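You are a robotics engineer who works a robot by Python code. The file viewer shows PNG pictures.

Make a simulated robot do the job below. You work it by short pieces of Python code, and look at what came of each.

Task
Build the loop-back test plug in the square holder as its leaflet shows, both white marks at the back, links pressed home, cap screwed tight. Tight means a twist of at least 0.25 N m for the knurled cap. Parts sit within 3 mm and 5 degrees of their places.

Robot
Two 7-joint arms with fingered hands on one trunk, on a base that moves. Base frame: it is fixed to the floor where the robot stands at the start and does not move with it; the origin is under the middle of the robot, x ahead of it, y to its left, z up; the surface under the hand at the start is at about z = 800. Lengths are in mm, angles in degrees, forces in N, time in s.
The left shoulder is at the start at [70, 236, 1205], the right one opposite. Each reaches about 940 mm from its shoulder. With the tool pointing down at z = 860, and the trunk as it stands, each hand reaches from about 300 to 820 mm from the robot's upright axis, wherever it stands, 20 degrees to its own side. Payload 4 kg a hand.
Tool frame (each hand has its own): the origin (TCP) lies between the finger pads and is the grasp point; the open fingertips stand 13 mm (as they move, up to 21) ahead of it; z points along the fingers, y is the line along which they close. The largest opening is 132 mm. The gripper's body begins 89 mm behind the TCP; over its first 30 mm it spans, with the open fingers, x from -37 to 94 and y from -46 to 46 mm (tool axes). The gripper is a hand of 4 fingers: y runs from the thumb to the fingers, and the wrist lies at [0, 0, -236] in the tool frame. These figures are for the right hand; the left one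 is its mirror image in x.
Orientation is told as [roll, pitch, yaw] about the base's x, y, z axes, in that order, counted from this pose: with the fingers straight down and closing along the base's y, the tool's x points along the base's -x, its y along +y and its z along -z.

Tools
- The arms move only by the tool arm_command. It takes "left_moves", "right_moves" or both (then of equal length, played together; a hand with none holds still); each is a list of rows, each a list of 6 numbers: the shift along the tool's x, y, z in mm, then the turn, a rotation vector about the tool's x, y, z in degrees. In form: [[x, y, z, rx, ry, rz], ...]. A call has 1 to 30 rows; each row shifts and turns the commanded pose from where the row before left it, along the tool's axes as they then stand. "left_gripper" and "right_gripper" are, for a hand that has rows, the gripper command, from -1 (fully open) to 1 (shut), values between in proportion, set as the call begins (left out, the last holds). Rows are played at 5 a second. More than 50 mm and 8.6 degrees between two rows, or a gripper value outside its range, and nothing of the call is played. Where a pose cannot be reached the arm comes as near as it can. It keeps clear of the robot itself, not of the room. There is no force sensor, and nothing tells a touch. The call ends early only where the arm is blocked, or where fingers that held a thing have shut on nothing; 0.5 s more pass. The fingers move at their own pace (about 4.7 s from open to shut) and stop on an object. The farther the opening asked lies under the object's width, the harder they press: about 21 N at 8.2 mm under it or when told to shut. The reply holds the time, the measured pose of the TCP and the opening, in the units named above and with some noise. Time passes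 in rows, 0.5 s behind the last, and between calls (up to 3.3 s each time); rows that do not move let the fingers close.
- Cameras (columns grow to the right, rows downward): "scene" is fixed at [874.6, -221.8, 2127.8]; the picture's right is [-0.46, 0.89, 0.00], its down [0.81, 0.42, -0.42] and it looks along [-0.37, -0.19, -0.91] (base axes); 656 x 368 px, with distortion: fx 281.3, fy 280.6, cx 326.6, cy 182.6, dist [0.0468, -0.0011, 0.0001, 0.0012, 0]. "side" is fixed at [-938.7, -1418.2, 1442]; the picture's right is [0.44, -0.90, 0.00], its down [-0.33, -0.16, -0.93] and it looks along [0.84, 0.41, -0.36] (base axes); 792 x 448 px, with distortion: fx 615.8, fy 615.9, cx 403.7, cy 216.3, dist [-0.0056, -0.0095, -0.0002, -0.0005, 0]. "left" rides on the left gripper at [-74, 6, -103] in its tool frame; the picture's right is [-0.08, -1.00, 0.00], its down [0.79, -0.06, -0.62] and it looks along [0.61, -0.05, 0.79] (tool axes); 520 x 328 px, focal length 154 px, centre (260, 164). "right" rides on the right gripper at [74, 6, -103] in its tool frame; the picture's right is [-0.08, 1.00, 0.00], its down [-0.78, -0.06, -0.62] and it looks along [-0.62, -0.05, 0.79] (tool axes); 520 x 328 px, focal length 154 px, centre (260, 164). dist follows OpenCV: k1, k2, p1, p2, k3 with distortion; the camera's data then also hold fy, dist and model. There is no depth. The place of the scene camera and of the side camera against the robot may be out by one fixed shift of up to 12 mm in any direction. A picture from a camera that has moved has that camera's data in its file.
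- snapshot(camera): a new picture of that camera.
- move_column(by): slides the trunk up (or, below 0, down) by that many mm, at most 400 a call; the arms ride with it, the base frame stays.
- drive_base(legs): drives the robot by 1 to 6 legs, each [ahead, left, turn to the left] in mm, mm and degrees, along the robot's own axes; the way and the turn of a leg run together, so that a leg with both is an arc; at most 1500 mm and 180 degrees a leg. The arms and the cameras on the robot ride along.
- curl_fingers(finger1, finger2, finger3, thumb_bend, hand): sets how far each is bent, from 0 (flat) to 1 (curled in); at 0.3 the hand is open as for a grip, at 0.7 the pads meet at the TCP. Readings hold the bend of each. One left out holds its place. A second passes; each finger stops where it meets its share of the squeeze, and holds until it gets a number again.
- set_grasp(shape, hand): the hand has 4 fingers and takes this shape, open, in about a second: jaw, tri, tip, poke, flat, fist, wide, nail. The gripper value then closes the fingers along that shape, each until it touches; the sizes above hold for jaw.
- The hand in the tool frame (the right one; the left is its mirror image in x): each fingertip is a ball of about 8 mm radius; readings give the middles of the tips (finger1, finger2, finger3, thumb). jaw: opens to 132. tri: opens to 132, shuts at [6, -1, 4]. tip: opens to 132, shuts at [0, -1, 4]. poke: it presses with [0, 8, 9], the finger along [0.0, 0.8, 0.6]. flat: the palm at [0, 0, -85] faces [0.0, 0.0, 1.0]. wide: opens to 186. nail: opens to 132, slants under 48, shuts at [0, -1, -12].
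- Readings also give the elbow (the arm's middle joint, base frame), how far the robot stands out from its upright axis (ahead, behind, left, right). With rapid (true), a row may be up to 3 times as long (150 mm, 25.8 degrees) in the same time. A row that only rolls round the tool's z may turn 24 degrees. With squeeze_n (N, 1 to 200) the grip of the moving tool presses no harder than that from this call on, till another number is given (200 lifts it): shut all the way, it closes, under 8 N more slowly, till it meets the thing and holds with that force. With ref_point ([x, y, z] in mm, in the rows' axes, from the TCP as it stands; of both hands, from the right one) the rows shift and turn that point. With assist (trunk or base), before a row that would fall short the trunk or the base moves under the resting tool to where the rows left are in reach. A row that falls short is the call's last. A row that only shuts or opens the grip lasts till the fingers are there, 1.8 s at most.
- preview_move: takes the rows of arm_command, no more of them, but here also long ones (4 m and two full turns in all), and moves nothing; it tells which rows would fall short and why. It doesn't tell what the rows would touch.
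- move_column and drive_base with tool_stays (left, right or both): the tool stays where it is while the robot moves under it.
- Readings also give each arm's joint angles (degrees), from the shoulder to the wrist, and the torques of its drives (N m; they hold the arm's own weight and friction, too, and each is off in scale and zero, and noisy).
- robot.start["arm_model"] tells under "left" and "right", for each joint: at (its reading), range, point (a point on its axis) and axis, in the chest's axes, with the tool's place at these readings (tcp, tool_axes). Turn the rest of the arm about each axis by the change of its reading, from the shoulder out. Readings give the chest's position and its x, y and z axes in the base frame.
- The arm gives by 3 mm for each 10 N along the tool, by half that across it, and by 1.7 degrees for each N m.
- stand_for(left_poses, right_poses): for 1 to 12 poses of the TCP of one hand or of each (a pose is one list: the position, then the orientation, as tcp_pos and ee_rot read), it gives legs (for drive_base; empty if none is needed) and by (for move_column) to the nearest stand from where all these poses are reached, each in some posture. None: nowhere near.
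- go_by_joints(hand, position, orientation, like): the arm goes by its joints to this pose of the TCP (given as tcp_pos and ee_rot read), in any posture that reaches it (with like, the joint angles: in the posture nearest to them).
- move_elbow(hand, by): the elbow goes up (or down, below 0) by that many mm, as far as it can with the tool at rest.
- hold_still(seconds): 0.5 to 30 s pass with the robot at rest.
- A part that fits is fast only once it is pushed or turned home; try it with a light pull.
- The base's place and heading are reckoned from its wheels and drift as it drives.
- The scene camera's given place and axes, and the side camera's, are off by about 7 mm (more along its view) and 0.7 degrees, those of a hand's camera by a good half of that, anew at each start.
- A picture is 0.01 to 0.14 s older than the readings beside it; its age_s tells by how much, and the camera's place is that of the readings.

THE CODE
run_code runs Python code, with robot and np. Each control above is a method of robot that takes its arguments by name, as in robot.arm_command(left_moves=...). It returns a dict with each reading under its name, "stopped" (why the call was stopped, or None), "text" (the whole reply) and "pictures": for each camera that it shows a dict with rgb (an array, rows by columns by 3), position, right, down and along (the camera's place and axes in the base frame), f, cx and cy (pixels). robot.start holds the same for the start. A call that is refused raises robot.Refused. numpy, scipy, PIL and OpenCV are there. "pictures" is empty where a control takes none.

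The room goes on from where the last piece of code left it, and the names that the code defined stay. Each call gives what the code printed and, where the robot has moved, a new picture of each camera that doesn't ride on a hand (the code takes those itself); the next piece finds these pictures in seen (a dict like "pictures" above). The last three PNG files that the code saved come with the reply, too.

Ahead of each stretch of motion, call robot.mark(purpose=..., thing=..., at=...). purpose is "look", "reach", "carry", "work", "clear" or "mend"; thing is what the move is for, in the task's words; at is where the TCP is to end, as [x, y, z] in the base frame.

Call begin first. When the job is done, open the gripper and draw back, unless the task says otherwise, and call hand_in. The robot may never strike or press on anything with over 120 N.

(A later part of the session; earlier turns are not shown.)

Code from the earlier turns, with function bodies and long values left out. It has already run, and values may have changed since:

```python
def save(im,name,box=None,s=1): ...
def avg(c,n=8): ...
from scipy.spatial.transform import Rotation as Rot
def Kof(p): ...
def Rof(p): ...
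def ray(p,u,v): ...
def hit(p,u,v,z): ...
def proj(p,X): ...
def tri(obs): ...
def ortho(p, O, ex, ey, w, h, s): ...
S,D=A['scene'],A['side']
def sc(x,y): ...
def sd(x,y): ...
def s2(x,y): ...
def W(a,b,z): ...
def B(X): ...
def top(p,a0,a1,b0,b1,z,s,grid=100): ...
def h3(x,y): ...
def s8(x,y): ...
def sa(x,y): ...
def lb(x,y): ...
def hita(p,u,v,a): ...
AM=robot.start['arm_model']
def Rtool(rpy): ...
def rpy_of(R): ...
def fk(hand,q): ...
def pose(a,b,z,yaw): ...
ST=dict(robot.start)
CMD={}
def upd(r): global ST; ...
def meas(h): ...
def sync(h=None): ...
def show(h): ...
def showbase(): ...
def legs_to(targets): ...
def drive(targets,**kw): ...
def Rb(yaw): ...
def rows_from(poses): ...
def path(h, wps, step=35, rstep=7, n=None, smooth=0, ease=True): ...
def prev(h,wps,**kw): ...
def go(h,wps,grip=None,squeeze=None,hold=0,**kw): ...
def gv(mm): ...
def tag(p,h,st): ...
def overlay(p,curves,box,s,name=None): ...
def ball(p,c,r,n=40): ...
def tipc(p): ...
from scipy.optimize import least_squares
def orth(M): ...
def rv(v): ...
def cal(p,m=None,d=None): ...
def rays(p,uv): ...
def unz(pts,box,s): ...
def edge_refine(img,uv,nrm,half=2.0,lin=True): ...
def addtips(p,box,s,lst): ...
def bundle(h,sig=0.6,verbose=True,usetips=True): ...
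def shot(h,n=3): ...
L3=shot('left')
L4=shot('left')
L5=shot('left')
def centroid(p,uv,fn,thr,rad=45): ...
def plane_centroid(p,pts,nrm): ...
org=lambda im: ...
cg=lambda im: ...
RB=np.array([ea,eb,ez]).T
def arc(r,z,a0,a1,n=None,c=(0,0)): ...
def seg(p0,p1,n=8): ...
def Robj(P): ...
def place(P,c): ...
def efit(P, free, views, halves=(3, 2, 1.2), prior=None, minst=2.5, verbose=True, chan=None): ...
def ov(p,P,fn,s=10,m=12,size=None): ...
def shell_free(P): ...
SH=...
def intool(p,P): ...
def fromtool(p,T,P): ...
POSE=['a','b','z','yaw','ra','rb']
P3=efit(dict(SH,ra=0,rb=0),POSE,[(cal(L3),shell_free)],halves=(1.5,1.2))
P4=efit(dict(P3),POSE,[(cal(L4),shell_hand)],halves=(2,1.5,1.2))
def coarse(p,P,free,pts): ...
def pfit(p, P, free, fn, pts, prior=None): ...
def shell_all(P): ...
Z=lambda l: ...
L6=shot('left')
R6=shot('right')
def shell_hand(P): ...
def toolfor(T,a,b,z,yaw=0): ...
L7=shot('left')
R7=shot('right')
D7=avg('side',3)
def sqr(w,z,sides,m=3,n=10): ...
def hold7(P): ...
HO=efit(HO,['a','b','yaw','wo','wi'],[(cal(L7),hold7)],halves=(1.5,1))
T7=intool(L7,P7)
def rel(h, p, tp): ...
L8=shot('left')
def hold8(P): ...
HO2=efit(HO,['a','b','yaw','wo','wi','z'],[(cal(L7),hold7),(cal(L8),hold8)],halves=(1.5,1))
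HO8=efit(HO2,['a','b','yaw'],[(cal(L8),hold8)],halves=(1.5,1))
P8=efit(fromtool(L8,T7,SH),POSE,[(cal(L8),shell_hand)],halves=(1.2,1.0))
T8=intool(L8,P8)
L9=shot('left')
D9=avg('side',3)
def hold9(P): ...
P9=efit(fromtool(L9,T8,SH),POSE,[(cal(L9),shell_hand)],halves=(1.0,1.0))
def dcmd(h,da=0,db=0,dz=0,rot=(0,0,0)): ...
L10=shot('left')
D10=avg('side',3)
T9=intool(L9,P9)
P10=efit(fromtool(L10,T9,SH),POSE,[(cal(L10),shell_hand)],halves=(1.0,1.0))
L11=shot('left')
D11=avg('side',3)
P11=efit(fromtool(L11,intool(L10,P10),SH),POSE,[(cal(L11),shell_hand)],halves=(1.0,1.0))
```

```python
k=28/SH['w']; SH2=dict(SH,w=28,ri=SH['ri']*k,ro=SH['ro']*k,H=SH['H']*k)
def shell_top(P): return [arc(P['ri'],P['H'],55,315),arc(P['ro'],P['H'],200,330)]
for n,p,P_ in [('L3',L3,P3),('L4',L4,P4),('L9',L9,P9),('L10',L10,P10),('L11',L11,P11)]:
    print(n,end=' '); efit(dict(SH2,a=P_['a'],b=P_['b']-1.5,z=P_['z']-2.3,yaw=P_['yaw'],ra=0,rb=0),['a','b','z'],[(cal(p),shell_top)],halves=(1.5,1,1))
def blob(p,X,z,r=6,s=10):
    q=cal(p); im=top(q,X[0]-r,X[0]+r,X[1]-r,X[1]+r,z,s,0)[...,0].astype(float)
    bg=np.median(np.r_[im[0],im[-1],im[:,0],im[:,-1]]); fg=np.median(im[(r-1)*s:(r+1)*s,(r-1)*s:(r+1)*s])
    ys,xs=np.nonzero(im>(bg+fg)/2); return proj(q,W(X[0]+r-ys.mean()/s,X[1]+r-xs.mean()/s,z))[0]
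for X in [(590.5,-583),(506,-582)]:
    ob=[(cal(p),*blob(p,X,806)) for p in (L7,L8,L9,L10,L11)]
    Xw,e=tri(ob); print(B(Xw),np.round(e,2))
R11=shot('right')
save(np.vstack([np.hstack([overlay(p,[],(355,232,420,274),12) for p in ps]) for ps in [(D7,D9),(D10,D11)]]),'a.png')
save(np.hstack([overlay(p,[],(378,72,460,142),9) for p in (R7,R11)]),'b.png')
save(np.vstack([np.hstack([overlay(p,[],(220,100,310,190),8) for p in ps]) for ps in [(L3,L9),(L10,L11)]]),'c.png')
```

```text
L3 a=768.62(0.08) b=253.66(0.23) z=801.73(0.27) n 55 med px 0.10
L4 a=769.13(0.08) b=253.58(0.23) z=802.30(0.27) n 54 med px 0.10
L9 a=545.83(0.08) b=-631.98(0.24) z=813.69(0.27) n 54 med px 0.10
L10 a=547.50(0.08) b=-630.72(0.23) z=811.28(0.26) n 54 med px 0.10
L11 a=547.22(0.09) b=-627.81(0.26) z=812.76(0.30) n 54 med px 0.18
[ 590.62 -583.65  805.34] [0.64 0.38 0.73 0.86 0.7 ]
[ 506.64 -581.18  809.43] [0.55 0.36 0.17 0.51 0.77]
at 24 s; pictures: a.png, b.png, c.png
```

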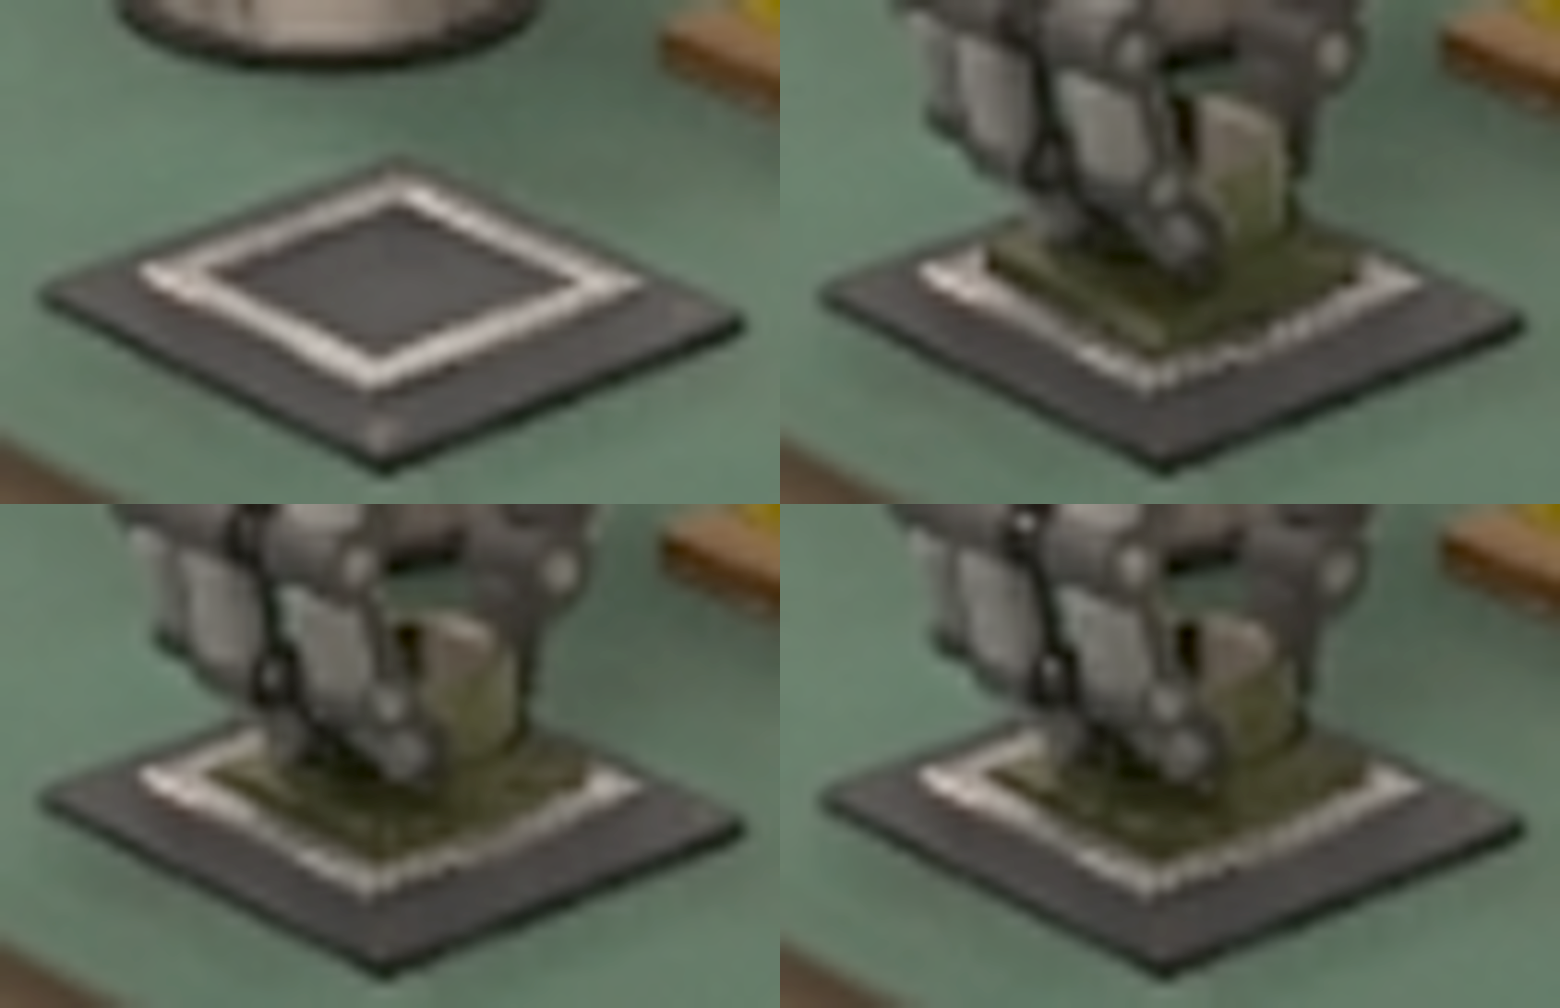

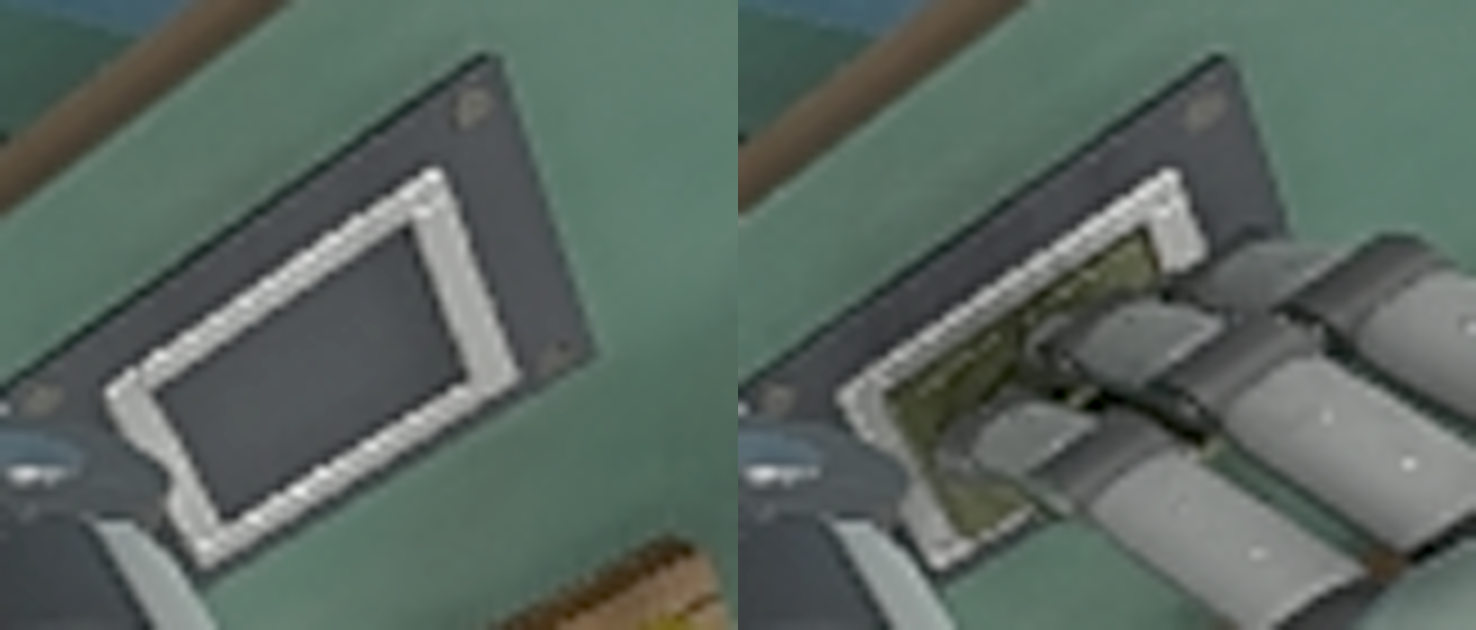

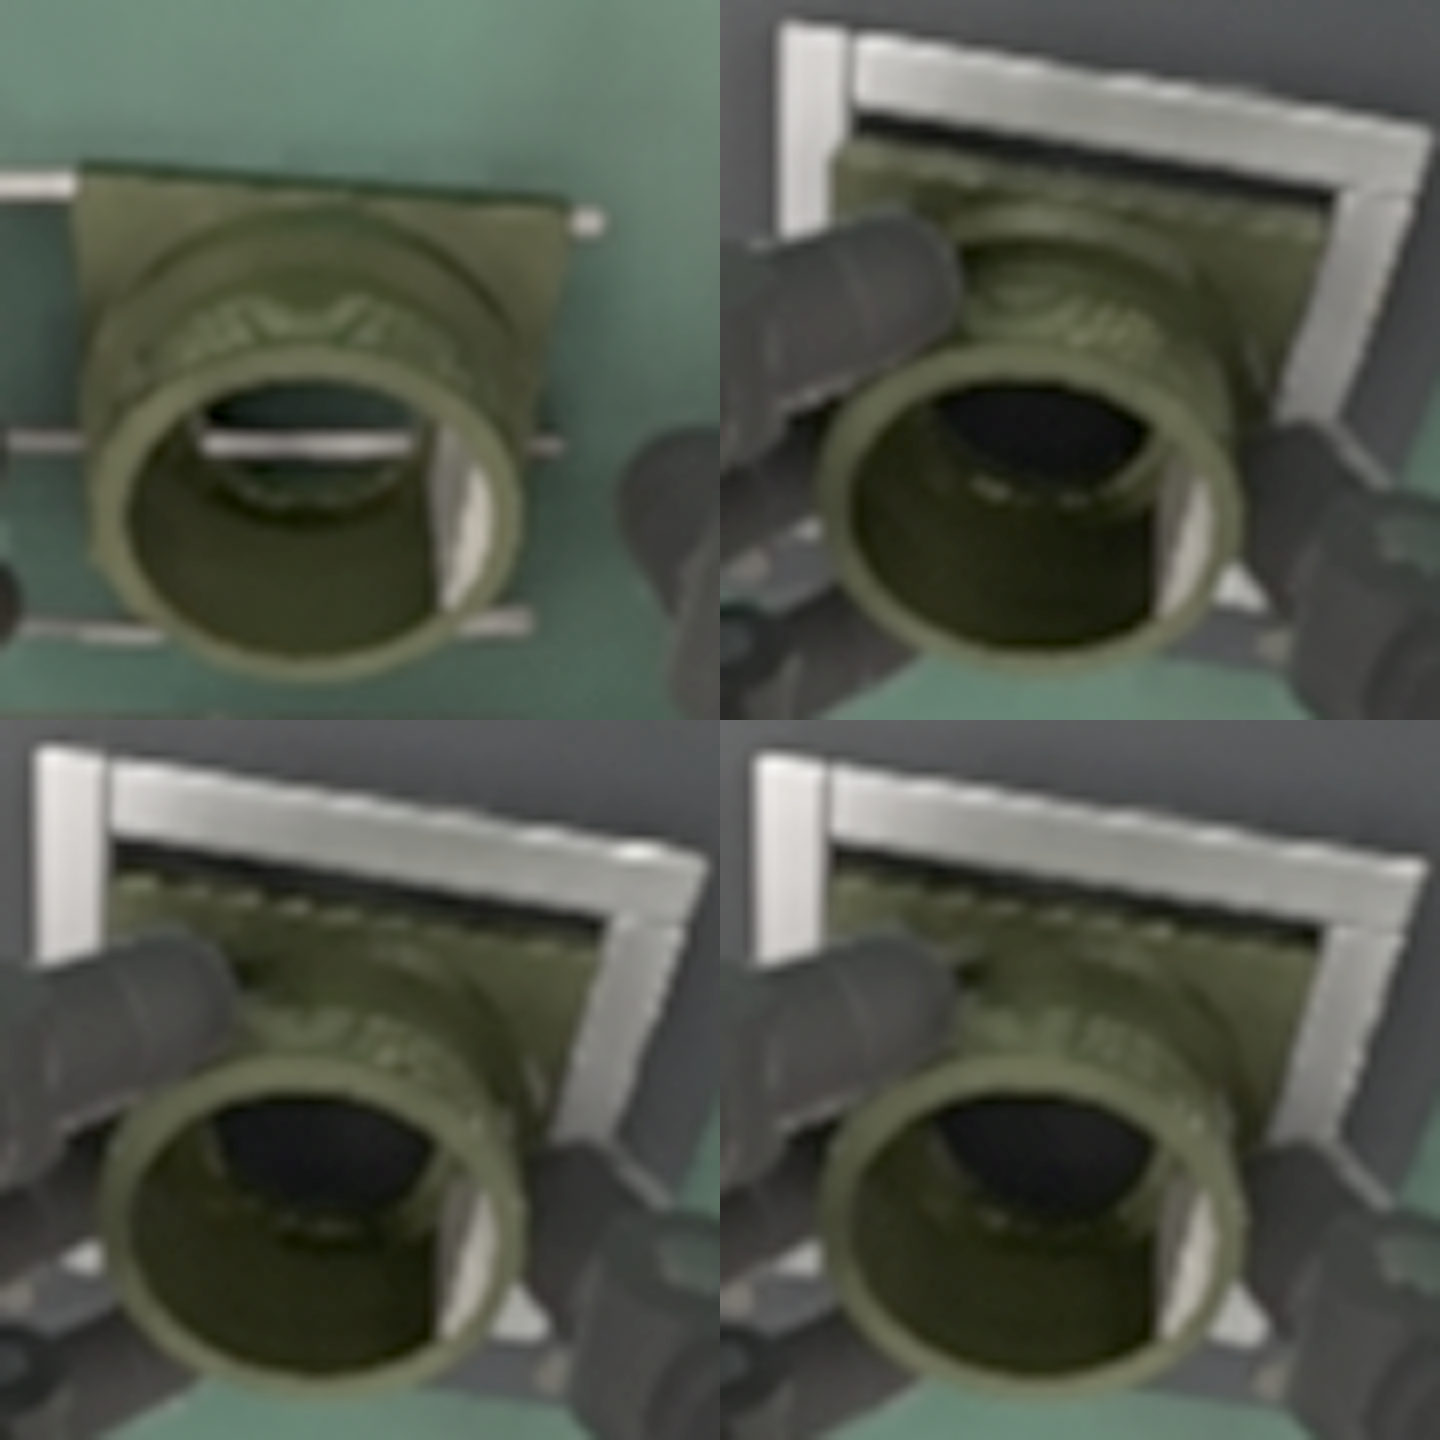

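```python
r=go('left',[dcmd('left',0,0.3,4.8),dcmd('left',0,2.3,4.8),dcmd('left',0,2.3,4.0),dcmd('left',0,2.3,0)],step=2.0)
show('left')
L12=shot('left'); D12=avg('side',3); R12=shot('right')
efit(dict(SH2,a=547.3,b=-629,z=809,yaw=0,ra=0,rb=0),['a','b','z'],[(cal(L12),shell_top)],halves=(1.5,1,1))
save(np.hstack([overlay(p,[],(355,232,420,274),12) for p in (D11,D12)]),'a.png')
save(np.hstack([overlay(p,[],(378,72,460,142),9) for p in (R11,R12)]),'b.png')
save(np.hstack([overlay(p,[],(220,100,310,190),8) for p in (L11,L12)]),'c.png')
```

```text
err [ 0.46 -1.89  3.09] [-0.23 -0.09 -0.07]
left t 25.5 bench [ 547.41 -627.72  833.1 ] rot [4.1, 0.7, 72.3] gap 33.7 
  q [103.8, -3.6, -119.5, 87.4, -56.5, 17.1, 48.8] tau [18.4, 0.68, 6.59, -3.42, -0.15, 0.59, -0.22] 
  elbow [ 675.59 -382.07 1271.7 ] chest [ 250.44 -243.63 1204.6 ] tips [[-23.1, 17.0, 4.8], [-0.2, 29.0, 4.8], [23.2, 18.0, 4.2], [-0.3, -29.0, 3.1]]
a=547.31(0.08) b=-627.93(0.25) z=807.62(0.30) n 51 med px 0.11
at 26 s; pictures: scene, side, a.png, b.png, c.png
```

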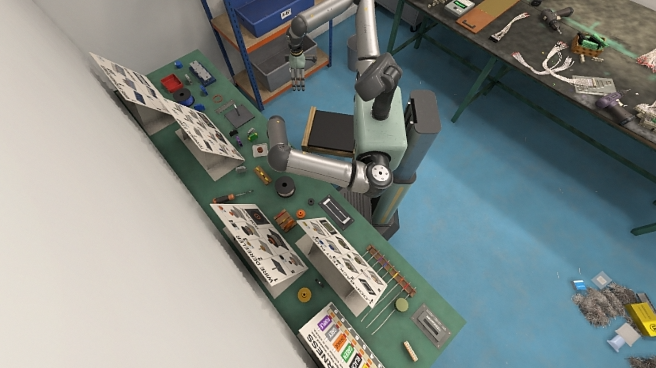

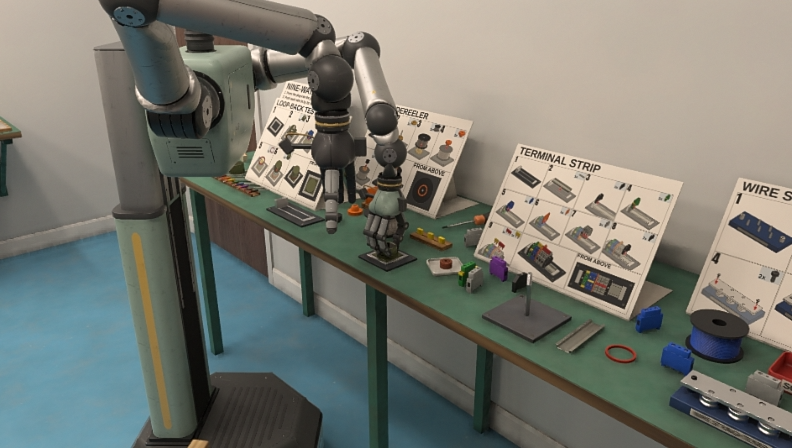

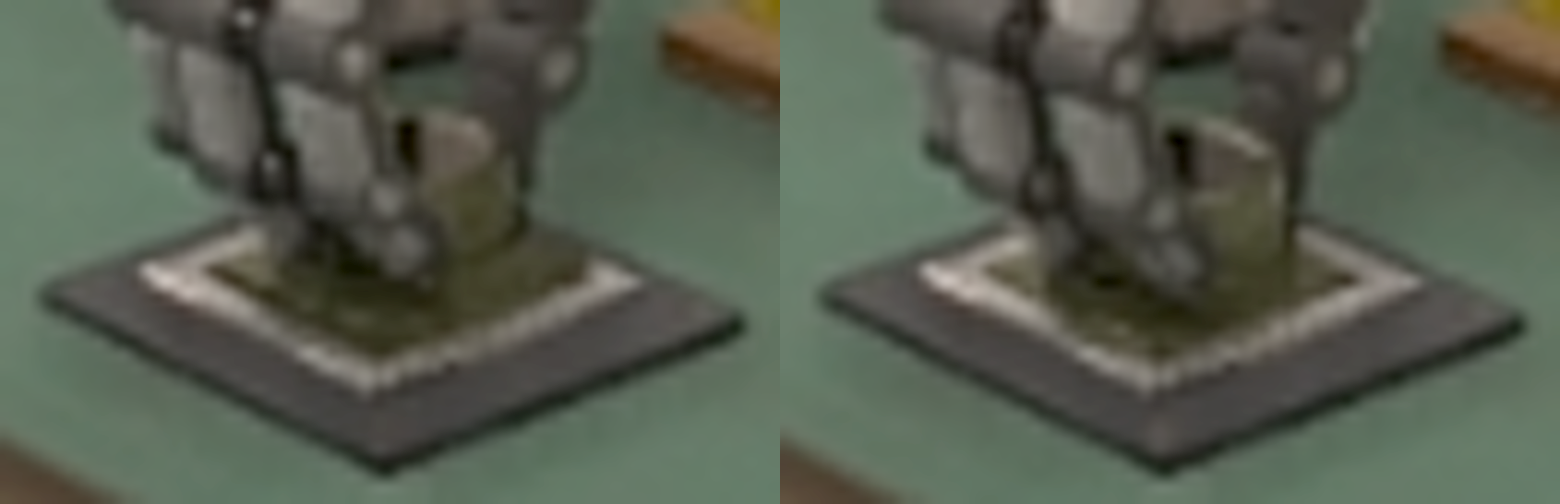

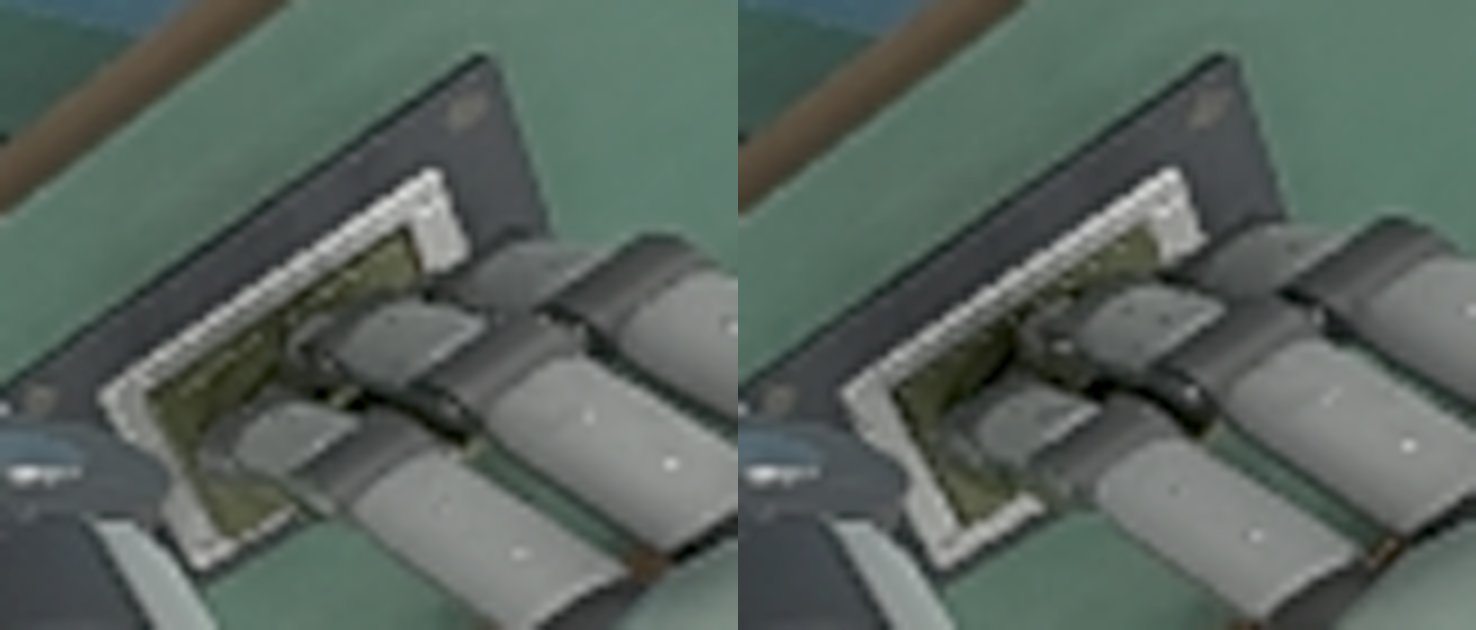

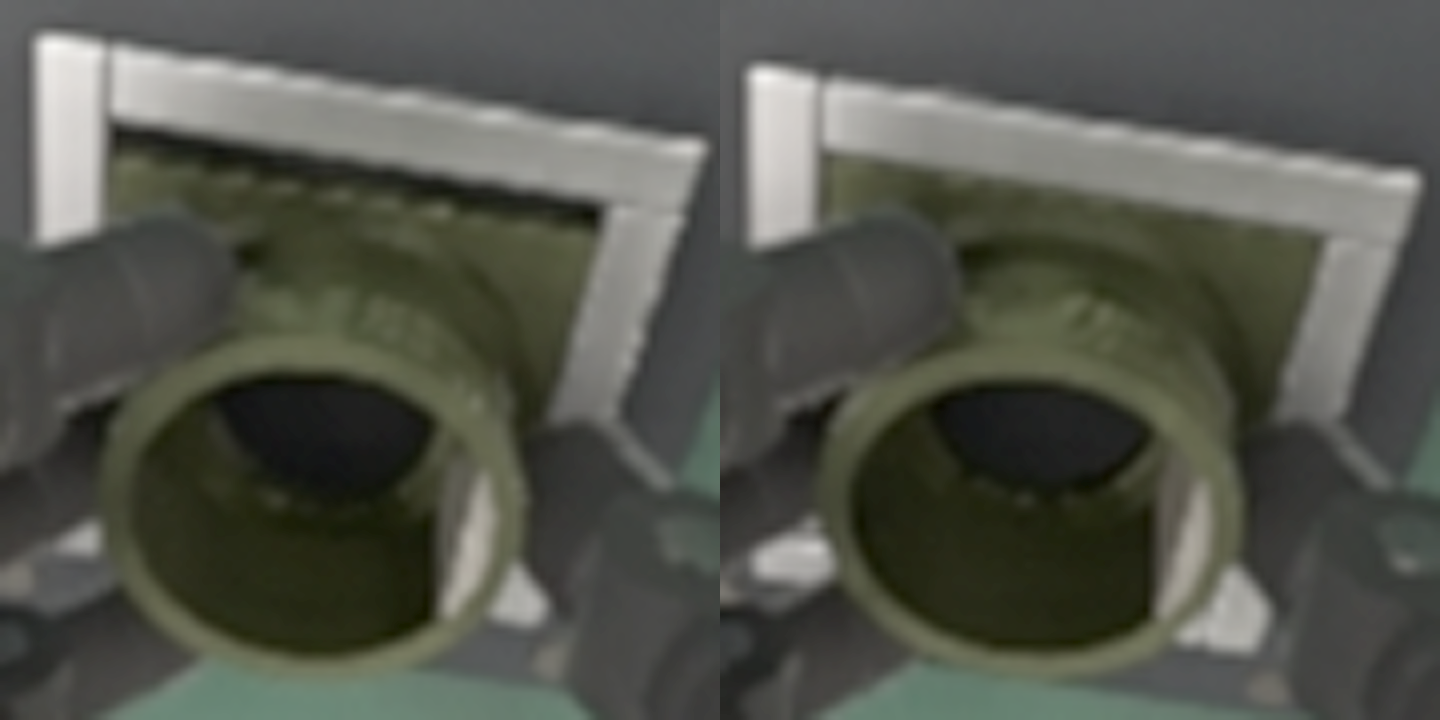

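```python
qL,qR=cal(L6),cal(R6)
for n,u in [('shelf foot near bench',(553,402)),('b',(566,410)),('shelf foot far',(171,147)),('mid leg',(957,174)),('mid leg',(944,192)),('right leg',(668,474))]: print(n,B(hit(qR,*h3(*u),0)))
for n,u in [('shelf far foot',(421,572)),('rear leg',(231,474)),('rear leg2',(68,470)),('bucket',(350,525)),('bucket',(320,513))]: print(n,B(hit(qL,*h3(*u),0)))
for z in (440,455,470):
    print(z,'t4',B(hit(qR,*h3(531,209),z)),'t1',B(hit(qR,*h3(804,234),z)),'t2',B(hit(qL,*h3(393,258),z)),'t3',B(hit(qL,*h3(282,406),z)), 't1 L5',B(hit(cal(L5),*h3(236,452),z)))
# scene camera: fit to points known from the hand cameras
def camfit(p,pts,free_pts=()):
    def mk(x):
        q=dict(p); q['position']=p['position']+x[:3]; q['right'],q['down'],q['along']=orth(Rof(p))@rv(x[3:6]).T; return q
    def res(x): return np.r_[((proj(mk(x),np.array([X for X,_ in pts]))-np.array([u for _,u in pts]))/0.6).ravel(),x[:3]/10,x[3:]/0.6]
    s=least_squares(res,np.zeros(6)); print(s.x,np.round(s.fun[:-6]*0.6,1)); return mk(s.x)
hc=lambda a,b: place(dict(a=546.5,b=-627.5,z=806,yaw=-0.5),np.array([[a,b,0.]]))[0]
hold_pts=[hc(-48.5,-53),hc(-48.5,55),hc(48.5,55),hc(48.5,-53)]
pts=list(zip(hold_pts,[sc(874,591),sc(947,665),sc(866,727),sc(793,650)]))
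pts+=[(W(628.5,350.8,805),unz([(934,455)],(355,290),16)[0]),(W(628.9,283,836),unz([(752,234)],(355,290),16)[0]),(W(769,253.6,831),unz([(305,545)],(355,290),16)[0]),(W(559.3,351.5,805),s2(820,681))]
pts+=[(hit(qL,*h3(231,474),0),sa(1170,425)),(hit(qR,*h3(553,402),0),sa(445,655)),(hit(cal(L5),*h3(368,160),0),unz([(657,826)],(280,90),9)[0]),(hit(qR,*h3(171,147),0),sa(850,398))]
Sc=camfit(S,pts)
for n,a in [('t1',(667,877)),('t2',(1012,925)),('t3',(1050,682)),('t4',(728,637))]: print(n,B(hit(Sc,*sa(*a),460)))
for n,a in [('shelf f1',(445,655)),('shelf f2',(850,398)),('rearleg',(1170,425))]: print(n,B(hit(Sc,*sa(*a),0)))
print('ring',B(hit(Sc,*sc(466,292),802)),B(hit(qR,*h3(756,671),802)),'insert',B(hit(Sc,*unz([(365,208)],(155,50),16)[0],834)))
save(seen['scene']['rgb'],'a.png',(330,0,656,260),s=5)
```

```text
shelf foot near bench [  138.82 -1633.93     0.  ]
b [  176.98 -1632.42     0.  ]
shelf foot far [ -688.76 -1623.99     0.  ]
mid leg [ 519.23 -573.94    0.  ]
mid leg [ 525.76 -610.67    0.  ]
right leg [  513.49 -1623.17     0.  ]
shelf far foot [ -720.67 -1624.61     0.  ]
rear leg [-1086.93 -1196.74     0.  ]
rear leg2 [-1565.4  -1187.59     0.  ]
bucket [ -846.24 -1399.8      0.  ]
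bucket [ -913.18 -1348.84     0.  ]
440 t4 [   11.98 -1057.82   440.  ] t1 [ 302.61 -830.62  440.  ] t2 [  39.45 -509.79  440.  ] t3 [-252.99 -730.79  440.  ] t1 L5 [ 284.33 -852.56  440.  ]
455 t4 [   15.97 -1051.83   455.  ] t1 [ 300.56 -829.36  455.  ] t2 [  50.98 -506.68  455.  ] t3 [-234.9  -722.72  455.  ] t1 L5 [ 288.98 -829.62  455.  ]
470 t4 [   19.97 -1045.85   470.  ] t1 [ 298.51 -828.11  470.  ] t2 [  62.51 -503.56  470.  ] t3 [-216.82 -714.66  470.  ] t1 L5 [ 293.63 -806.68  470.  ]
[-2.82  3.08 18.2  -0.35  0.19 -0.31] [ 0.4 -0.5  0.4 -0.3 -0.1 -0.2 -0.1 -0.4 -0.3  0.   0.4  0.4  0.1 -0.  -0.4  0.4  1.  -0.5  0.5  0.   0.4  0.1 -2.4  0.8]
t1 [ 306.89 -823.96  460.  ]
t2 [  52.65 -504.76  460.  ]
t3 [-229.63 -723.32  460.  ]
t4 [   20.42 -1046.98   460.  ]
shelf f1 [  142.23 -1637.33     0.  ]
shelf f2 [ -714.69 -1616.04     0.  ]
rearleg [-1074.68 -1198.87     0.  ]
ring [  584.66 -1237.59   802.  ] [  586.74 -1237.16   802.  ] insert [  618.73 -1614.93   834.  ]
at 26 s; pictures: a.png
```

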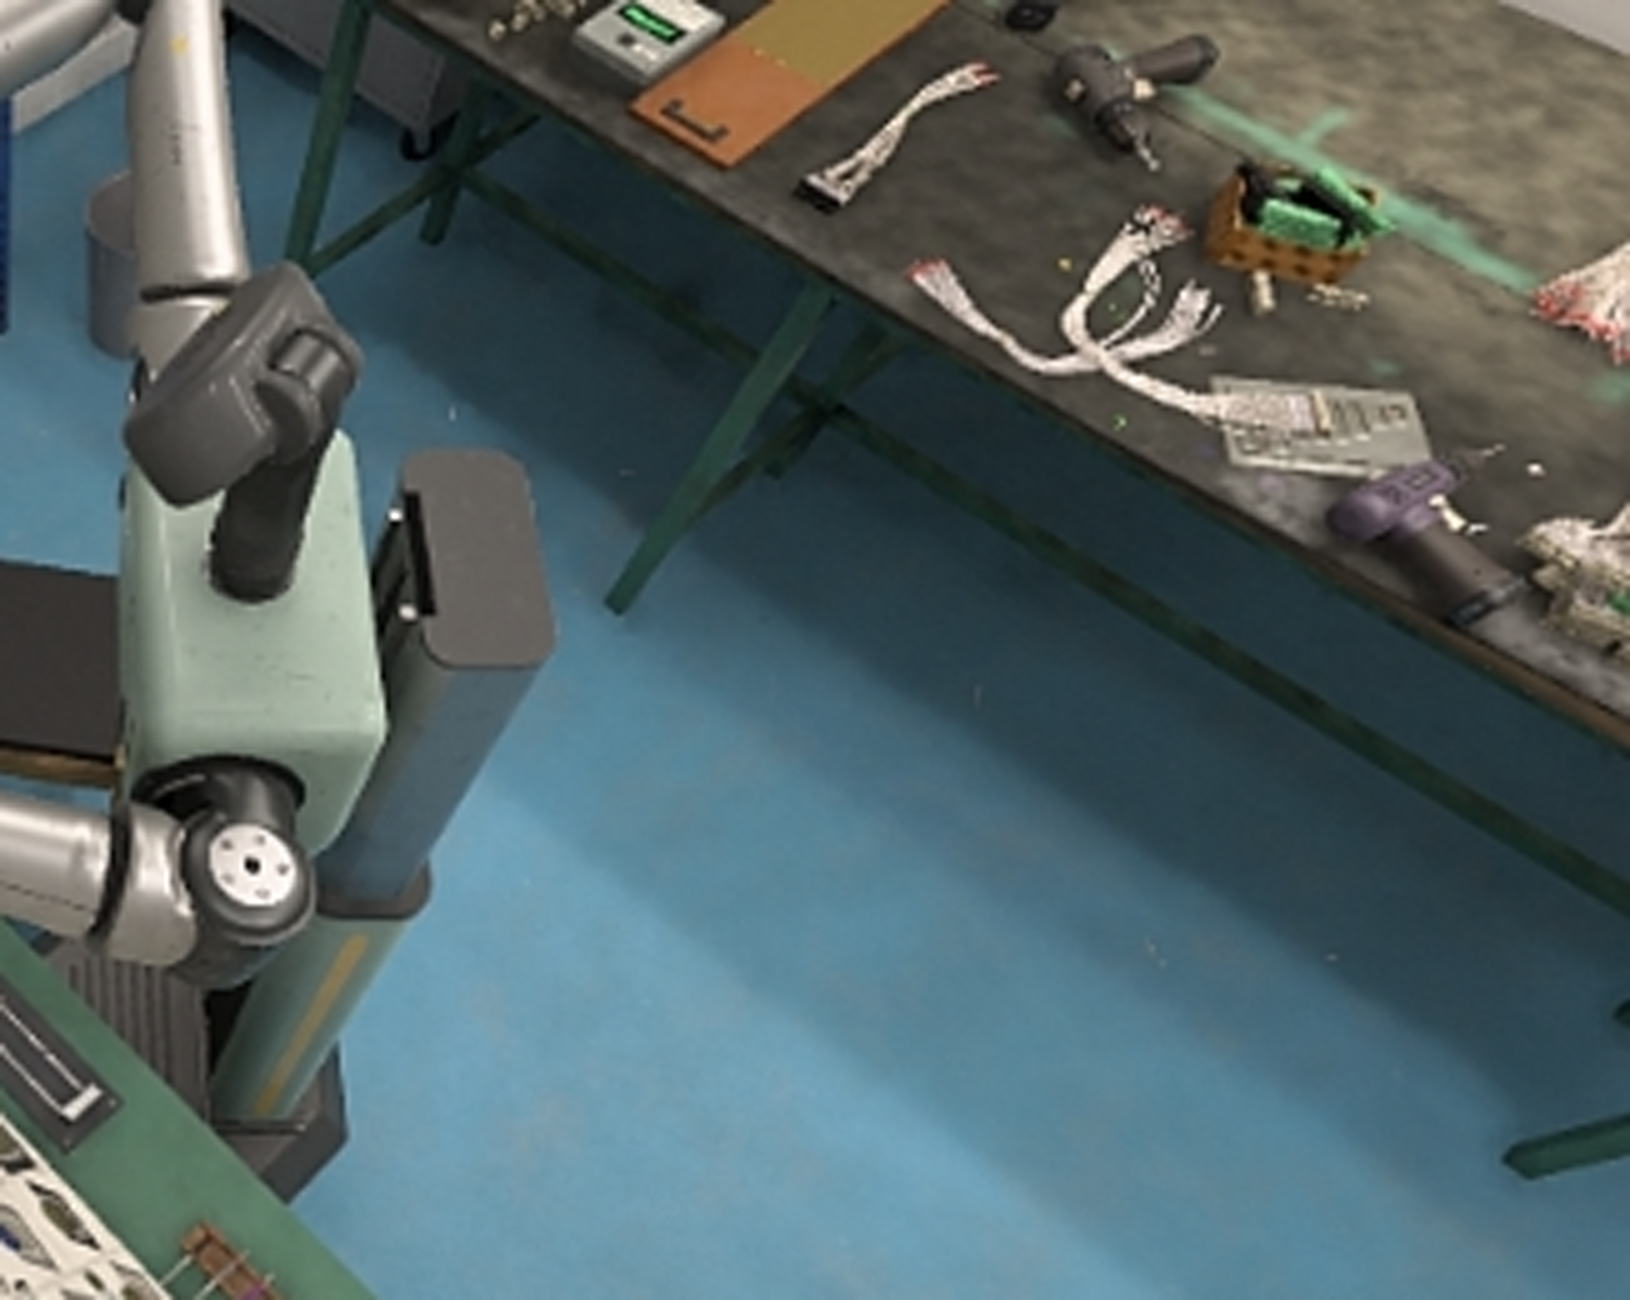

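```python
print('rear table edge',[B(hit(Sc,*unz([u],(330,0),5)[0],z)) for u in [(380,10),(1625,765)] for z in (750,800)],B(hit(Sc,*unz([(615,610)],(330,0),5)[0],0)))
def ik(h,p,R,q0,elb=None,we=0.02,wq=0.01,margin=4):
    rng=np.array(AM[h]['range'],float); q0=np.clip(np.array(q0,float),rng[:,0]+margin+.1,rng[:,1]-margin-.1)
    def res(q):
        t,Rm,pts=fk(h,q); r=[t-p,Rot.from_matrix(orth(Rm)@R.T).as_rotvec(degrees=True)*5,wq*(q-q0)]
        if elb is not None: r.append(we*(pts[3]-elb))
        return np.concatenate(r)
    s=least_squares(res,q0,bounds=(rng[:,0]+margin,rng[:,1]-margin)); return s.x,np.linalg.norm(s.fun[:6])
def tochest(st,X,yaw):
    Rz=rv([0,0,st[2]]); return Rz.T@(np.array(X,float)-[st[0],st[1],st[3]]),Rtool([0,0,yaw-st[2]])
def tobench(st,P_): return np.atleast_2d(P_)@rv([0,0,st[2]]).T+[st[0],st[1],st[3]]
def body(h,q):
    t,Rm,p=fk(h,q); o=[]
    for a,b,r in [(p[1],p[1],72),(p[2],p[3],60),(p[3],p[3],70),(p[3],p[4],50),(p[4],p[5],52),(p[5],t-Rm[:,2]*100,50)]:
        for s in np.linspace(0,1,7): o.append(np.r_[a+(b-a)*s,r])
    sx=1 if h=='right' else -1
    for v,r in [((sx*78,0,-105),22),((0,55,-55),30),((0,-55,-55),25),((0,45,0),25),((0,-45,0),15)]: o.append(np.r_[t+Rm@np.array(v),r])
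    return np.array(o)
def shelfclear(st,h,q):
    bd=body(h,q); X=tobench(st,bd[:,:3]); d=np.hypot(np.maximum(X[:,0]-180,0),np.maximum(X[:,1]+1626,0))-bd[:,3]; return d.min()
stRing=(-218,-1250,-35,1205); stIns=(-175,-1295,55,1205)
for X,yw in [((340,-120,-205),-30),((340,-60,-205),-30),((380,-100,-205),-30),((320,-150,-180),-30)]:
    q,e=ik('right',np.array(X,float),Rtool([0,0,yw]),[130,5,100,120,-70,-30,0],elb=np.array([200,-150,330]))
    print(X,q,round(e,1),fk('right',q)[2][3],'clear',[round(shelfclear((stRing[0],stRing[1],hd,1205),'right',q)) for hd in (-43,-35,-15,10,40)])
for zt in (1205,1120):
  for z in (1000,900,835):
    p,R=tochest(stIns[:3]+(zt,),(619,-1615,z),0)
    for q0 in ([130,50,140,60,-60,-30,0],[0,110,0,60,-60,0,0]):
        q,e=ik('right',p,R,q0,elb=np.array([200,-450,300]))
        print(zt,z,p,q,round(e,1),tobench(stIns[:3]+(zt,),fk('right',q)[2][3])[0],round(shelfclear(stIns[:3]+(zt,),'right',q)))
for zt in (1205,1120):
    p,R=tochest(stRing[:3]+(zt,),(586,-1237,813),90); print(p,ik('left',p,R,ST['left_joint angles']))
```

```text
rear table edge [array([-1015.54, -1118.24,   750.  ]), array([ -947.2 , -1074.31,   800.  ]), array([-981.48,  672.1 ,  750.  ]), array([-914.37,  651.9 ,  800.  ])] [-1062.23  -332.7      0.  ]
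(340, -120, -205) [152.17 -19.   143.   140.    55.44  27.47 115.16] 139.2 [ 243.98 -137.99  285.52] clear [-52, -52, -52, 67, 168]
(340, -60, -205) [149.84 -19.   143.   140.    61.72  25.84 117.03] 180.6 [ 255.42 -138.01  278.06] clear [-52, -52, -52, 67, 168]
(380, -100, -205) [149.8  -19.   143.   136.95  59.12  24.9  117.83] 152.9 [ 255.6  -138.01  277.94] clear [-52, -52, -52, 68, 168]
(320, -150, -180) [158.77 -19.   143.   140.    51.61  35.03 115.62] 121.4 [ 210.08 -137.96  304.02] clear [-52, -52, -52, 65, 168]
1205 1000 [ 193.29 -833.95 -205.  ] [161.26  49.51 105.41  69.65  12.64  58.09  75.77] 0.1 [  328.28 -1477.95  1395.65] 132
1205 1000 [ 193.29 -833.95 -205.  ] [-18.23 130.42 -74.19  69.72  11.09  58.17  74.67] 0.1 [  327.51 -1479.16  1396.04] 131
1205 900 [ 193.29 -833.95 -305.  ] [153.53  58.22 111.71  68.69  11.5   49.25  75.08] 0.1 [  354.95 -1486.75  1343.01] 132
1205 900 [ 193.29 -833.95 -305.  ] [-25.89 121.67 -68.08  68.73  10.31  49.33  74.23] 0.1 [  354.28 -1488.02  1343.35] 131
1205 835 [ 193.29 -833.95 -370.  ] [145.61  64.89 119.67  65.18   9.67  45.18  74.09] 0.1 [  368.46 -1494.56  1299.12] 131
1205 835 [ 193.29 -833.95 -370.  ] [-33.76 114.97 -60.23  65.22   8.63  45.24  73.31] 0.1 [  367.9  -1495.73  1299.4 ] 130
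1120 1000 [ 193.29 -833.95 -120.  ] [166.    59.02 138.62  40.39 -80.    61.76   2.51] 3.4 [  342.2  -1501.22  1272.01] 118
1120 1000 [ 193.29 -833.95 -120.  ] [-12.79 135.85 -74.55  66.65   4.54  67.84  70.23] 0.1 [  303.41 -1477.94  1342.2 ] 123
1120 900 [ 193.29 -833.95 -220.  ] [160.25  50.67 106.01  69.82  12.73  56.58  75.82] 0.1 [  332.54 -1478.81  1303.86] 133
1120 900 [ 193.29 -833.95 -220.  ] [-19.23 129.26 -73.62  69.89  11.25  56.66  74.77] 0.1 [  331.77 -1480.06  1304.25] 132
1120 835 [ 193.29 -833.95 -285.  ] [155.34  56.3  110.    69.29  11.95  50.78  75.33] 0.1 [  350.03 -1484.54  1269.96] 133
1120 835 [ 193.29 -833.95 -285.  ] [-24.09 123.59 -69.76  69.34  10.71  50.86  74.45] 0.1 [  349.34 -1485.82  1270.31] 132
[ 651.14  471.8  -392.  ] (array([  97.17,   31.41, -143.  ,   44.75,  -55.22,   37.56,  -32.56]), np.float64(0.007380374492633095))
[ 651.14  471.8  -307.  ] (array([ 106.71,   32.31, -143.  ,   47.96,  -64.53,   39.07,  -37.05]), np.float64(0.007984657976408148))
at 26 s; pictures: none, as the robot has not moved
```

```python
qR=np.array(ST['right_joint angles']); qL_=np.array(ST['left_joint angles'])
for X,yw in [((250,-230,-30),0),((270,-250,-60),0),((290,-230,-80),0),((270,-300,-60),0),((300,-200,-100),0)]:
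    q,e=ik('right',np.array(X,float),Rtool([0,0,yw]),qR,elb=np.array([40,-430,280]),margin=3)
    print(X,q,round(e,1),fk('right',q)[2][3],'clear',[round(shelfclear((-262,-1195,hd,1205),'right',q)) for hd in (-65,-55,-45,-20,0,20,40,65)])
for st in [(-262,-1195,-55),(-262,-1195,-65),(-275,-1175,-60),(-290,-1155,-60)]:
  for zt in (1205,1130):
    p,R=tochest(st+(zt,),(586,-1237,813),90); q,e=ik('left',p,R,qL_); print(st,zt,p,q,round(e,1))
```

```text
(250, -230, -30) [ -4.98 128.64  63.66 141.   -81.    65.85  82.19] 11.2 [ 100.52 -487.04  238.07] clear [45, -1, -54, -70, -70, -62, 53, 249]
(270, -250, -60) [ -6.96 126.84  56.29 141.   -81.    58.57  77.52] 16.2 [ 110.99 -495.63  226.73] clear [12, -14, -68, -70, -70, -67, 53, 257]
(290, -230, -80) [-20.74 127.35  66.55 141.   -81.    52.68  83.67] 13.3 [ 160.36 -491.98  215.54] clear [5, -53, -70, -70, -70, -46, 87, 305]
(270, -300, -60) [ 10.02 126.83  34.04 141.   -81.    56.95  64.25] 9.7 [  52.8  -500.79  224.65] clear [-3, -25, -34, -70, -70, -70, 11, 199]
(300, -200, -100) [-34.17 130.67  77.5  141.   -81.    47.81  91.32] 13.2 [ 211.84 -476.81  204.29] clear [-33, -70, -70, -70, -70, -15, 134, 321]
(-262, -1195, -55) 1205 [ 520.8   670.55 -392.  ] [  99.04   53.84 -143.     44.1   -58.53   35.08  -37.17] 0.0
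(-262, -1195, -55) 1130 [ 520.8   670.55 -317.  ] [ 109.1    54.65 -143.     45.13  -70.     33.48  -43.67] 0.0
(-262, -1195, -65) 1205 [ 396.45  750.8  -392.  ] [ 107.15   72.05 -143.     50.67  -63.44   26.42  -42.52] 0.0
(-262, -1195, -65) 1130 [ 396.45  750.8  -317.  ] [ 120.68   73.18 -143.     50.28  -77.23   21.24  -49.52] 0.0
(-275, -1175, -60) 1205 [ 484.19  714.65 -392.  ] [  97.44   57.27 -143.     39.49  -59.37   37.13  -39.24] 0.0
(-275, -1175, -60) 1130 [ 484.19  714.65 -317.  ] [ 107.87   57.86 -143.     39.53  -71.84   34.59  -47.14] 0.0
(-290, -1155, -60) 1205 [ 509.01  717.64 -392.  ] [  84.79   46.67 -143.     16.73  -61.35   51.28  -44.14] 0.5
(-290, -1155, -60) 1130 [ 509.01  717.64 -317.  ] [  95.78   48.05 -143.     19.05  -74.25   46.66  -53.92] 2.6
at 26 s; pictures: none, as the robot has not moved
```

```python
for X,yw in [((340,-120,-205),-30),((380,-100,-205),-30),((330,-160,-205),-30),((330,-130,-150),-30)]:
    q,e=ik('right',np.array(X,float),Rtool([0,0,yw]),[126,5,-105,128,-66,24,60],elb=np.array([250,-150,300]))
    print(X,q,round(e,1),fk('right',q)[2][3],'clear',[round(shelfclear((-218,-1250,hd,1205),'right',q)) for hd in (-43,-35,-25,-15,10,40)])
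for st in [(-160,-1303,20),(-160,-1303,30),(-160,-1303,40),(-160,-1303,55),(-160,-1303,70),(-190,-1280,45),(-190,-1280,60),(-218,-1250,50),(-218,-1250,65)]:
  for zt in (1205,1280):
    o=[]
    for z in (950,836):
        p,R=tochest(st+(zt,),(619,-1615,z),0); q,e=ik('right',p,R,[100,40,-140,50,-60,35,20],elb=np.array([400,-300,300]),we=0.01)
        o.append((z,np.round(q).astype(int).tolist(),round(e,1),round(shelfclear(st+(zt,),'right',q))))
    print(st,zt,o)
for st in [(-218,-1250,-35),(-218,-1250,-25),(-190,-1280,-25),(-190,-1280,-15),(-240,-1222,-35),(-262,-1195,-40)]:
    p,R=tochest(st+(1170,),(586,-1237,813),90); q,e=ik('left',p,R,qL_); print(st,p,q,round(e,1))
```

```text
(340, -120, -205) [ 158.45   13.42 -143.    140.    -26.11   27.45  139.72] 1.5 [ 214.63 -295.53  310.51] clear [-57, -59, -53, -35, 52, 168]
(380, -100, -205) [ 154.55   10.18 -143.    132.13  -26.21   29.69  137.9 ] 0.1 [ 236.57 -276.12  302.4 ] clear [-57, -56, -44, -22, 75, 168]
(330, -160, -205) [119.93  41.28 -98.66 140.   -80.    24.85 129.01] 13.8 [ 312.4  -439.41  138.15] clear [-70, -70, -70, -70, -70, 168]
(330, -130, -150) [ 160.56   25.57 -132.47  140.    -40.66   37.59  137.04] 2.0 [ 193.19 -362.35  299.24] clear [-70, -70, -70, -70, -17, 153]
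(-160, -1303, 20) 1205 [(950, [103, 32, -143, 24, -80, 46, 11], np.float64(1.8), 30), (836, [95, 35, -143, 32, -61, 43, 26], np.float64(0.1), 19)]
(-160, -1303, 20) 1280 [(950, [99, 36, -143, 33, -67, 43, 23], np.float64(0.1), 18), (836, [81, 30, -143, 18, -54, 49, 29], np.float64(1.0), 37)]
(-160, -1303, 30) 1205 [(950, [117, 54, -143, 46, -79, 32, 18], np.float64(0.0), 14), (836, [104, 56, -143, 49, -62, 32, 28], np.float64(0.0), 16)]
(-160, -1303, 30) 1280 [(950, [109, 56, -143, 49, -68, 32, 24], np.float64(0.0), 13), (836, [92, 53, -143, 44, -50, 35, 34], np.float64(0.0), 29)]
(-160, -1303, 40) 1205 [(950, [125, 71, -143, 48, -80, 21, 14], np.float64(33.2), 30), (836, [113, 74, -143, 54, -68, 23, 21], np.float64(0.1), 26)]
(-160, -1303, 40) 1280 [(950, [120, 74, -143, 54, -75, 20, 18], np.float64(0.1), 22), (836, [97, 70, -143, 51, -53, 29, 30], np.float64(0.0), 42)]
(-160, -1303, 55) 1205 [(950, [89, 75, -143, 6, -80, 56, -8], np.float64(72.8), 137), (836, [-42, 119, -64, 69, 25, 40, 85], np.float64(0.1), 145)]
(-160, -1303, 55) 1280 [(950, [108, 83, -143, 24, -80, 34, -2], np.float64(33.1), 114), (836, [-55, 111, -48, 63, 18, 38, 81], np.float64(0.1), 138)]
(-160, -1303, 70) 1205 [(950, [1, 122, -112, 68, 28, 52, 81], np.float64(0.1), 185), (836, [5, 109, -114, 64, 24, 43, 79], np.float64(0.1), 183)]
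(-160, -1303, 70) 1280 [(950, [2, 114, -112, 66, 27, 46, 80], np.float64(0.1), 186), (836, [22, 101, -126, 57, 18, 41, 76], np.float64(0.1), 176)]
(-190, -1280, 45) 1205 [(950, [115, 71, -143, 27, -80, 30, 1], np.float64(35.6), 85), (836, [104, 74, -143, 36, -67, 34, 13], np.float64(0.1), 77)]
(-190, -1280, 45) 1280 [(950, [111, 73, -143, 34, -75, 30, 7], np.float64(0.1), 76), (836, [87, 71, -143, 36, -49, 41, 27], np.float64(0.0), 86)]
(-190, -1280, 60) 1205 [(950, [-13, 120, -85, 62, 15, 57, 76], np.float64(0.1), 150), (836, [112, 92, -143, 23, -76, 28, -5], np.float64(0.1), 131)]
(-190, -1280, 60) 1280 [(950, [44, 95, -72, 26, -80, 26, -5], np.float64(0.1), 125), (836, [76, 91, -136, 38, -44, 43, 26], np.float64(0.0), 126)]
(-218, -1250, 50) 1205 [(950, [103, 72, -143, 10, -80, 40, -9], np.float64(36.3), 144), (836, [71, 68, -143, 6, -54, 67, 16], np.float64(4.2), 150)]
(-218, -1250, 50) 1280 [(950, [84, 70, -143, 8, -70, 57, 1], np.float64(13.1), 151), (836, [63, 70, -143, 16, -24, 63, 44], np.float64(0.1), 134)]
(-218, -1250, 65) 1205 [(950, [11, 110, -98, 42, -10, 67, 53], np.float64(0.1), 154), (836, [35, 97, -120, 33, -12, 62, 51], np.float64(0.1), 157)]
(-218, -1250, 65) 1280 [(950, [67, 91, -142, 15, -46, 69, 20], np.float64(0.0), 179), (836, [49, 93, -143, 38, 4, 52, 66], np.float64(19.5), 161)]
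(-218, -1250, -35) [ 651.14  471.8  -357.  ] [ 101.46   32.18 -143.     47.01  -58.86   37.81  -34.05] 0.0
(-218, -1250, -25) [ 723.18  351.57 -357.  ] [  91.29   11.29 -143.     21.61  -64.09   47.87  -43.04] 9.3
(-190, -1280, -25) [ 685.12  366.92 -357.  ] [ 100.76   21.65 -143.     46.83  -57.02   39.43  -32.68] 0.0
(-190, -1280, -15) [ 738.43  242.38 -357.  ] [  91.51    2.1  -143.     22.27  -62.88   47.71  -42.55] 12.8
(-240, -1222, -35) [ 685.22  461.49 -357.  ] [  91.13   21.06 -143.     21.03  -65.66   48.14  -44.34] 3.9
(-262, -1195, -40) [ 676.6   512.91 -357.  ] [  90.77   25.3  -143.     20.05  -64.55   48.    -43.34] 11.5
at 26 s; pictures: none, as the robot has not moved
```

```python
x,y,hd=ST['robot x, y, heading']; ch=np.array(ST['chest position'])
def longprev(h,p,R):
    p0,R0_=CMD[h]; rows=rows_from([(p0,R0_),(p,R)]); return robot.preview_move(**{h+'_moves':rows})['text']
sync('right')
for rad in (900,920,931,942,956):
    ang=np.radians(hd-74); p=np.array([ch[0]+rad*np.cos(ang),ch[1]+rad*np.sin(ang),813])
    print(rad,longprev('right',p,Rtool([0,0,hd])))
    print('   ',robot.stand_for(right_poses=[list(p)+[0,0,hd]])['text'].replace('\n',' '))
for st in [(320,-345,0),(318,-335,0),(315,-320,0)]:
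  for zt in (1120,1060):
    p,R=tochest(st+(zt,),(586,-1237,813),0); q,e=ik('right',p,R,[-20,110,-70,30,0,70,70],margin=2); print(st,zt,p,q,round(e,1))
```

```text
900 every row is in reach
right fingertips at the last pose, as now bent (base frame): [[-468.0, -863.0, 809.0], [-458.0, -884.0, 809.0], [-448.0, -904.0, 809.0], [-592.0, -948.0, 810.0]]
    legs: [[-300.0, -375.0, 0.0]] by: 0.0
920 right hand would fall short: row 1 (row 1: joint 1 at its end (1 is at the shoulder); short by 8.0 mm and 0.0 degrees; another posture of the arm reaches the last pose; with assist the robot looks for a place from which the rows are in reach)
right fingertips at the last pose, as now bent (base frame): [[-483.0, -876.0, 809.0], [-473.0, -897.0, 809.0], [-463.0, -918.0, 809.0], [-607.0, -962.0, 810.0]]
    legs: [[-300.0, -375.0, 0.0]] by: -100.0
931 right hand would fall short: row 1 (row 1: joint 1 at its end (1 is at the shoulder); short by 20.0 mm and 0.0 degrees; another posture of the arm reaches the last pose; with assist the robot looks for a place from which the rows are in reach)
right fingertips at the last pose, as now bent (base frame): [[-491.0, -884.0, 809.0], [-481.0, -904.0, 809.0], [-471.0, -925.0, 809.0], [-615.0, -969.0, 810.0]]
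    legs: [[-300.0, -375.0, 0.0]] by: -100.0
942 right hand would fall short: row 1 (row 1: joint 1 at its end (1 is at the shoulder); short by 32.0 mm and 0.0 degrees; the last pose is in reach with the trunk moved by -50.0 mm; with assist the robot looks for a place from which the rows are in reach)
right fingertips at the last pose, as now bent (base frame): [[-499.0, -891.0, 809.0], [-489.0, -912.0, 809.0], [-479.0, -932.0, 809.0], [-624.0, -976.0, 810.0]]
    legs: [[-300.0, -450.0, 0.0]] by: 0.0
956 right hand would fall short: row 1 (row 1: joint 1 at its end (1 is at the shoulder); short by 48.0 mm and 0.0 degrees; no clear posture reaches the last pose from here; it does with the base 0.0 mm ahead and -100.0 to the left; it does with the tool turned by [-13.0, 27.0, 0.0] degrees about the base axes; with assist the robot looks for a place from which the rows are in reach)
right fingertips at the last pose, as now bent (base frame): [[-510.0, -900.0, 809.0], [-500.0, -921.0, 809.0], [-490.0, -942.0, 809.0], [-634.0, -986.0, 810.0]]
    legs: [[-300.0, -450.0, 0.0]] by: 0.0
(320, -345, 0) 1120 [ 266. -892. -307.] [-57.51 109.77 -38.69  32.5   19.49  67.01  33.48] 0.0
(320, -345, 0) 1060 [ 266. -892. -247.] [-44.66 112.92 -51.11  33.75  24.27  71.05  37.37] 0.0
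(318, -335, 0) 1120 [ 268. -902. -307.] [-64.   108.48 -25.56  27.51   1.81  70.51  18.33] 0.8
(318, -335, 0) 1060 [ 268. -902. -247.] [-50.9  110.15 -42.08  26.76  17.93  75.28  32.23] 0.0
(315, -320, 0) 1120 [ 271. -917. -307.] [-64.   108.22 -25.24  26.95   1.23  69.55  17.59] 12.2
(315, -320, 0) 1060 [ 271. -917. -247.] [-64.   108.26 -25.24  17.61   1.55  79.82  18.  ] 4.7
at 26 s; pictures: scene, side
```

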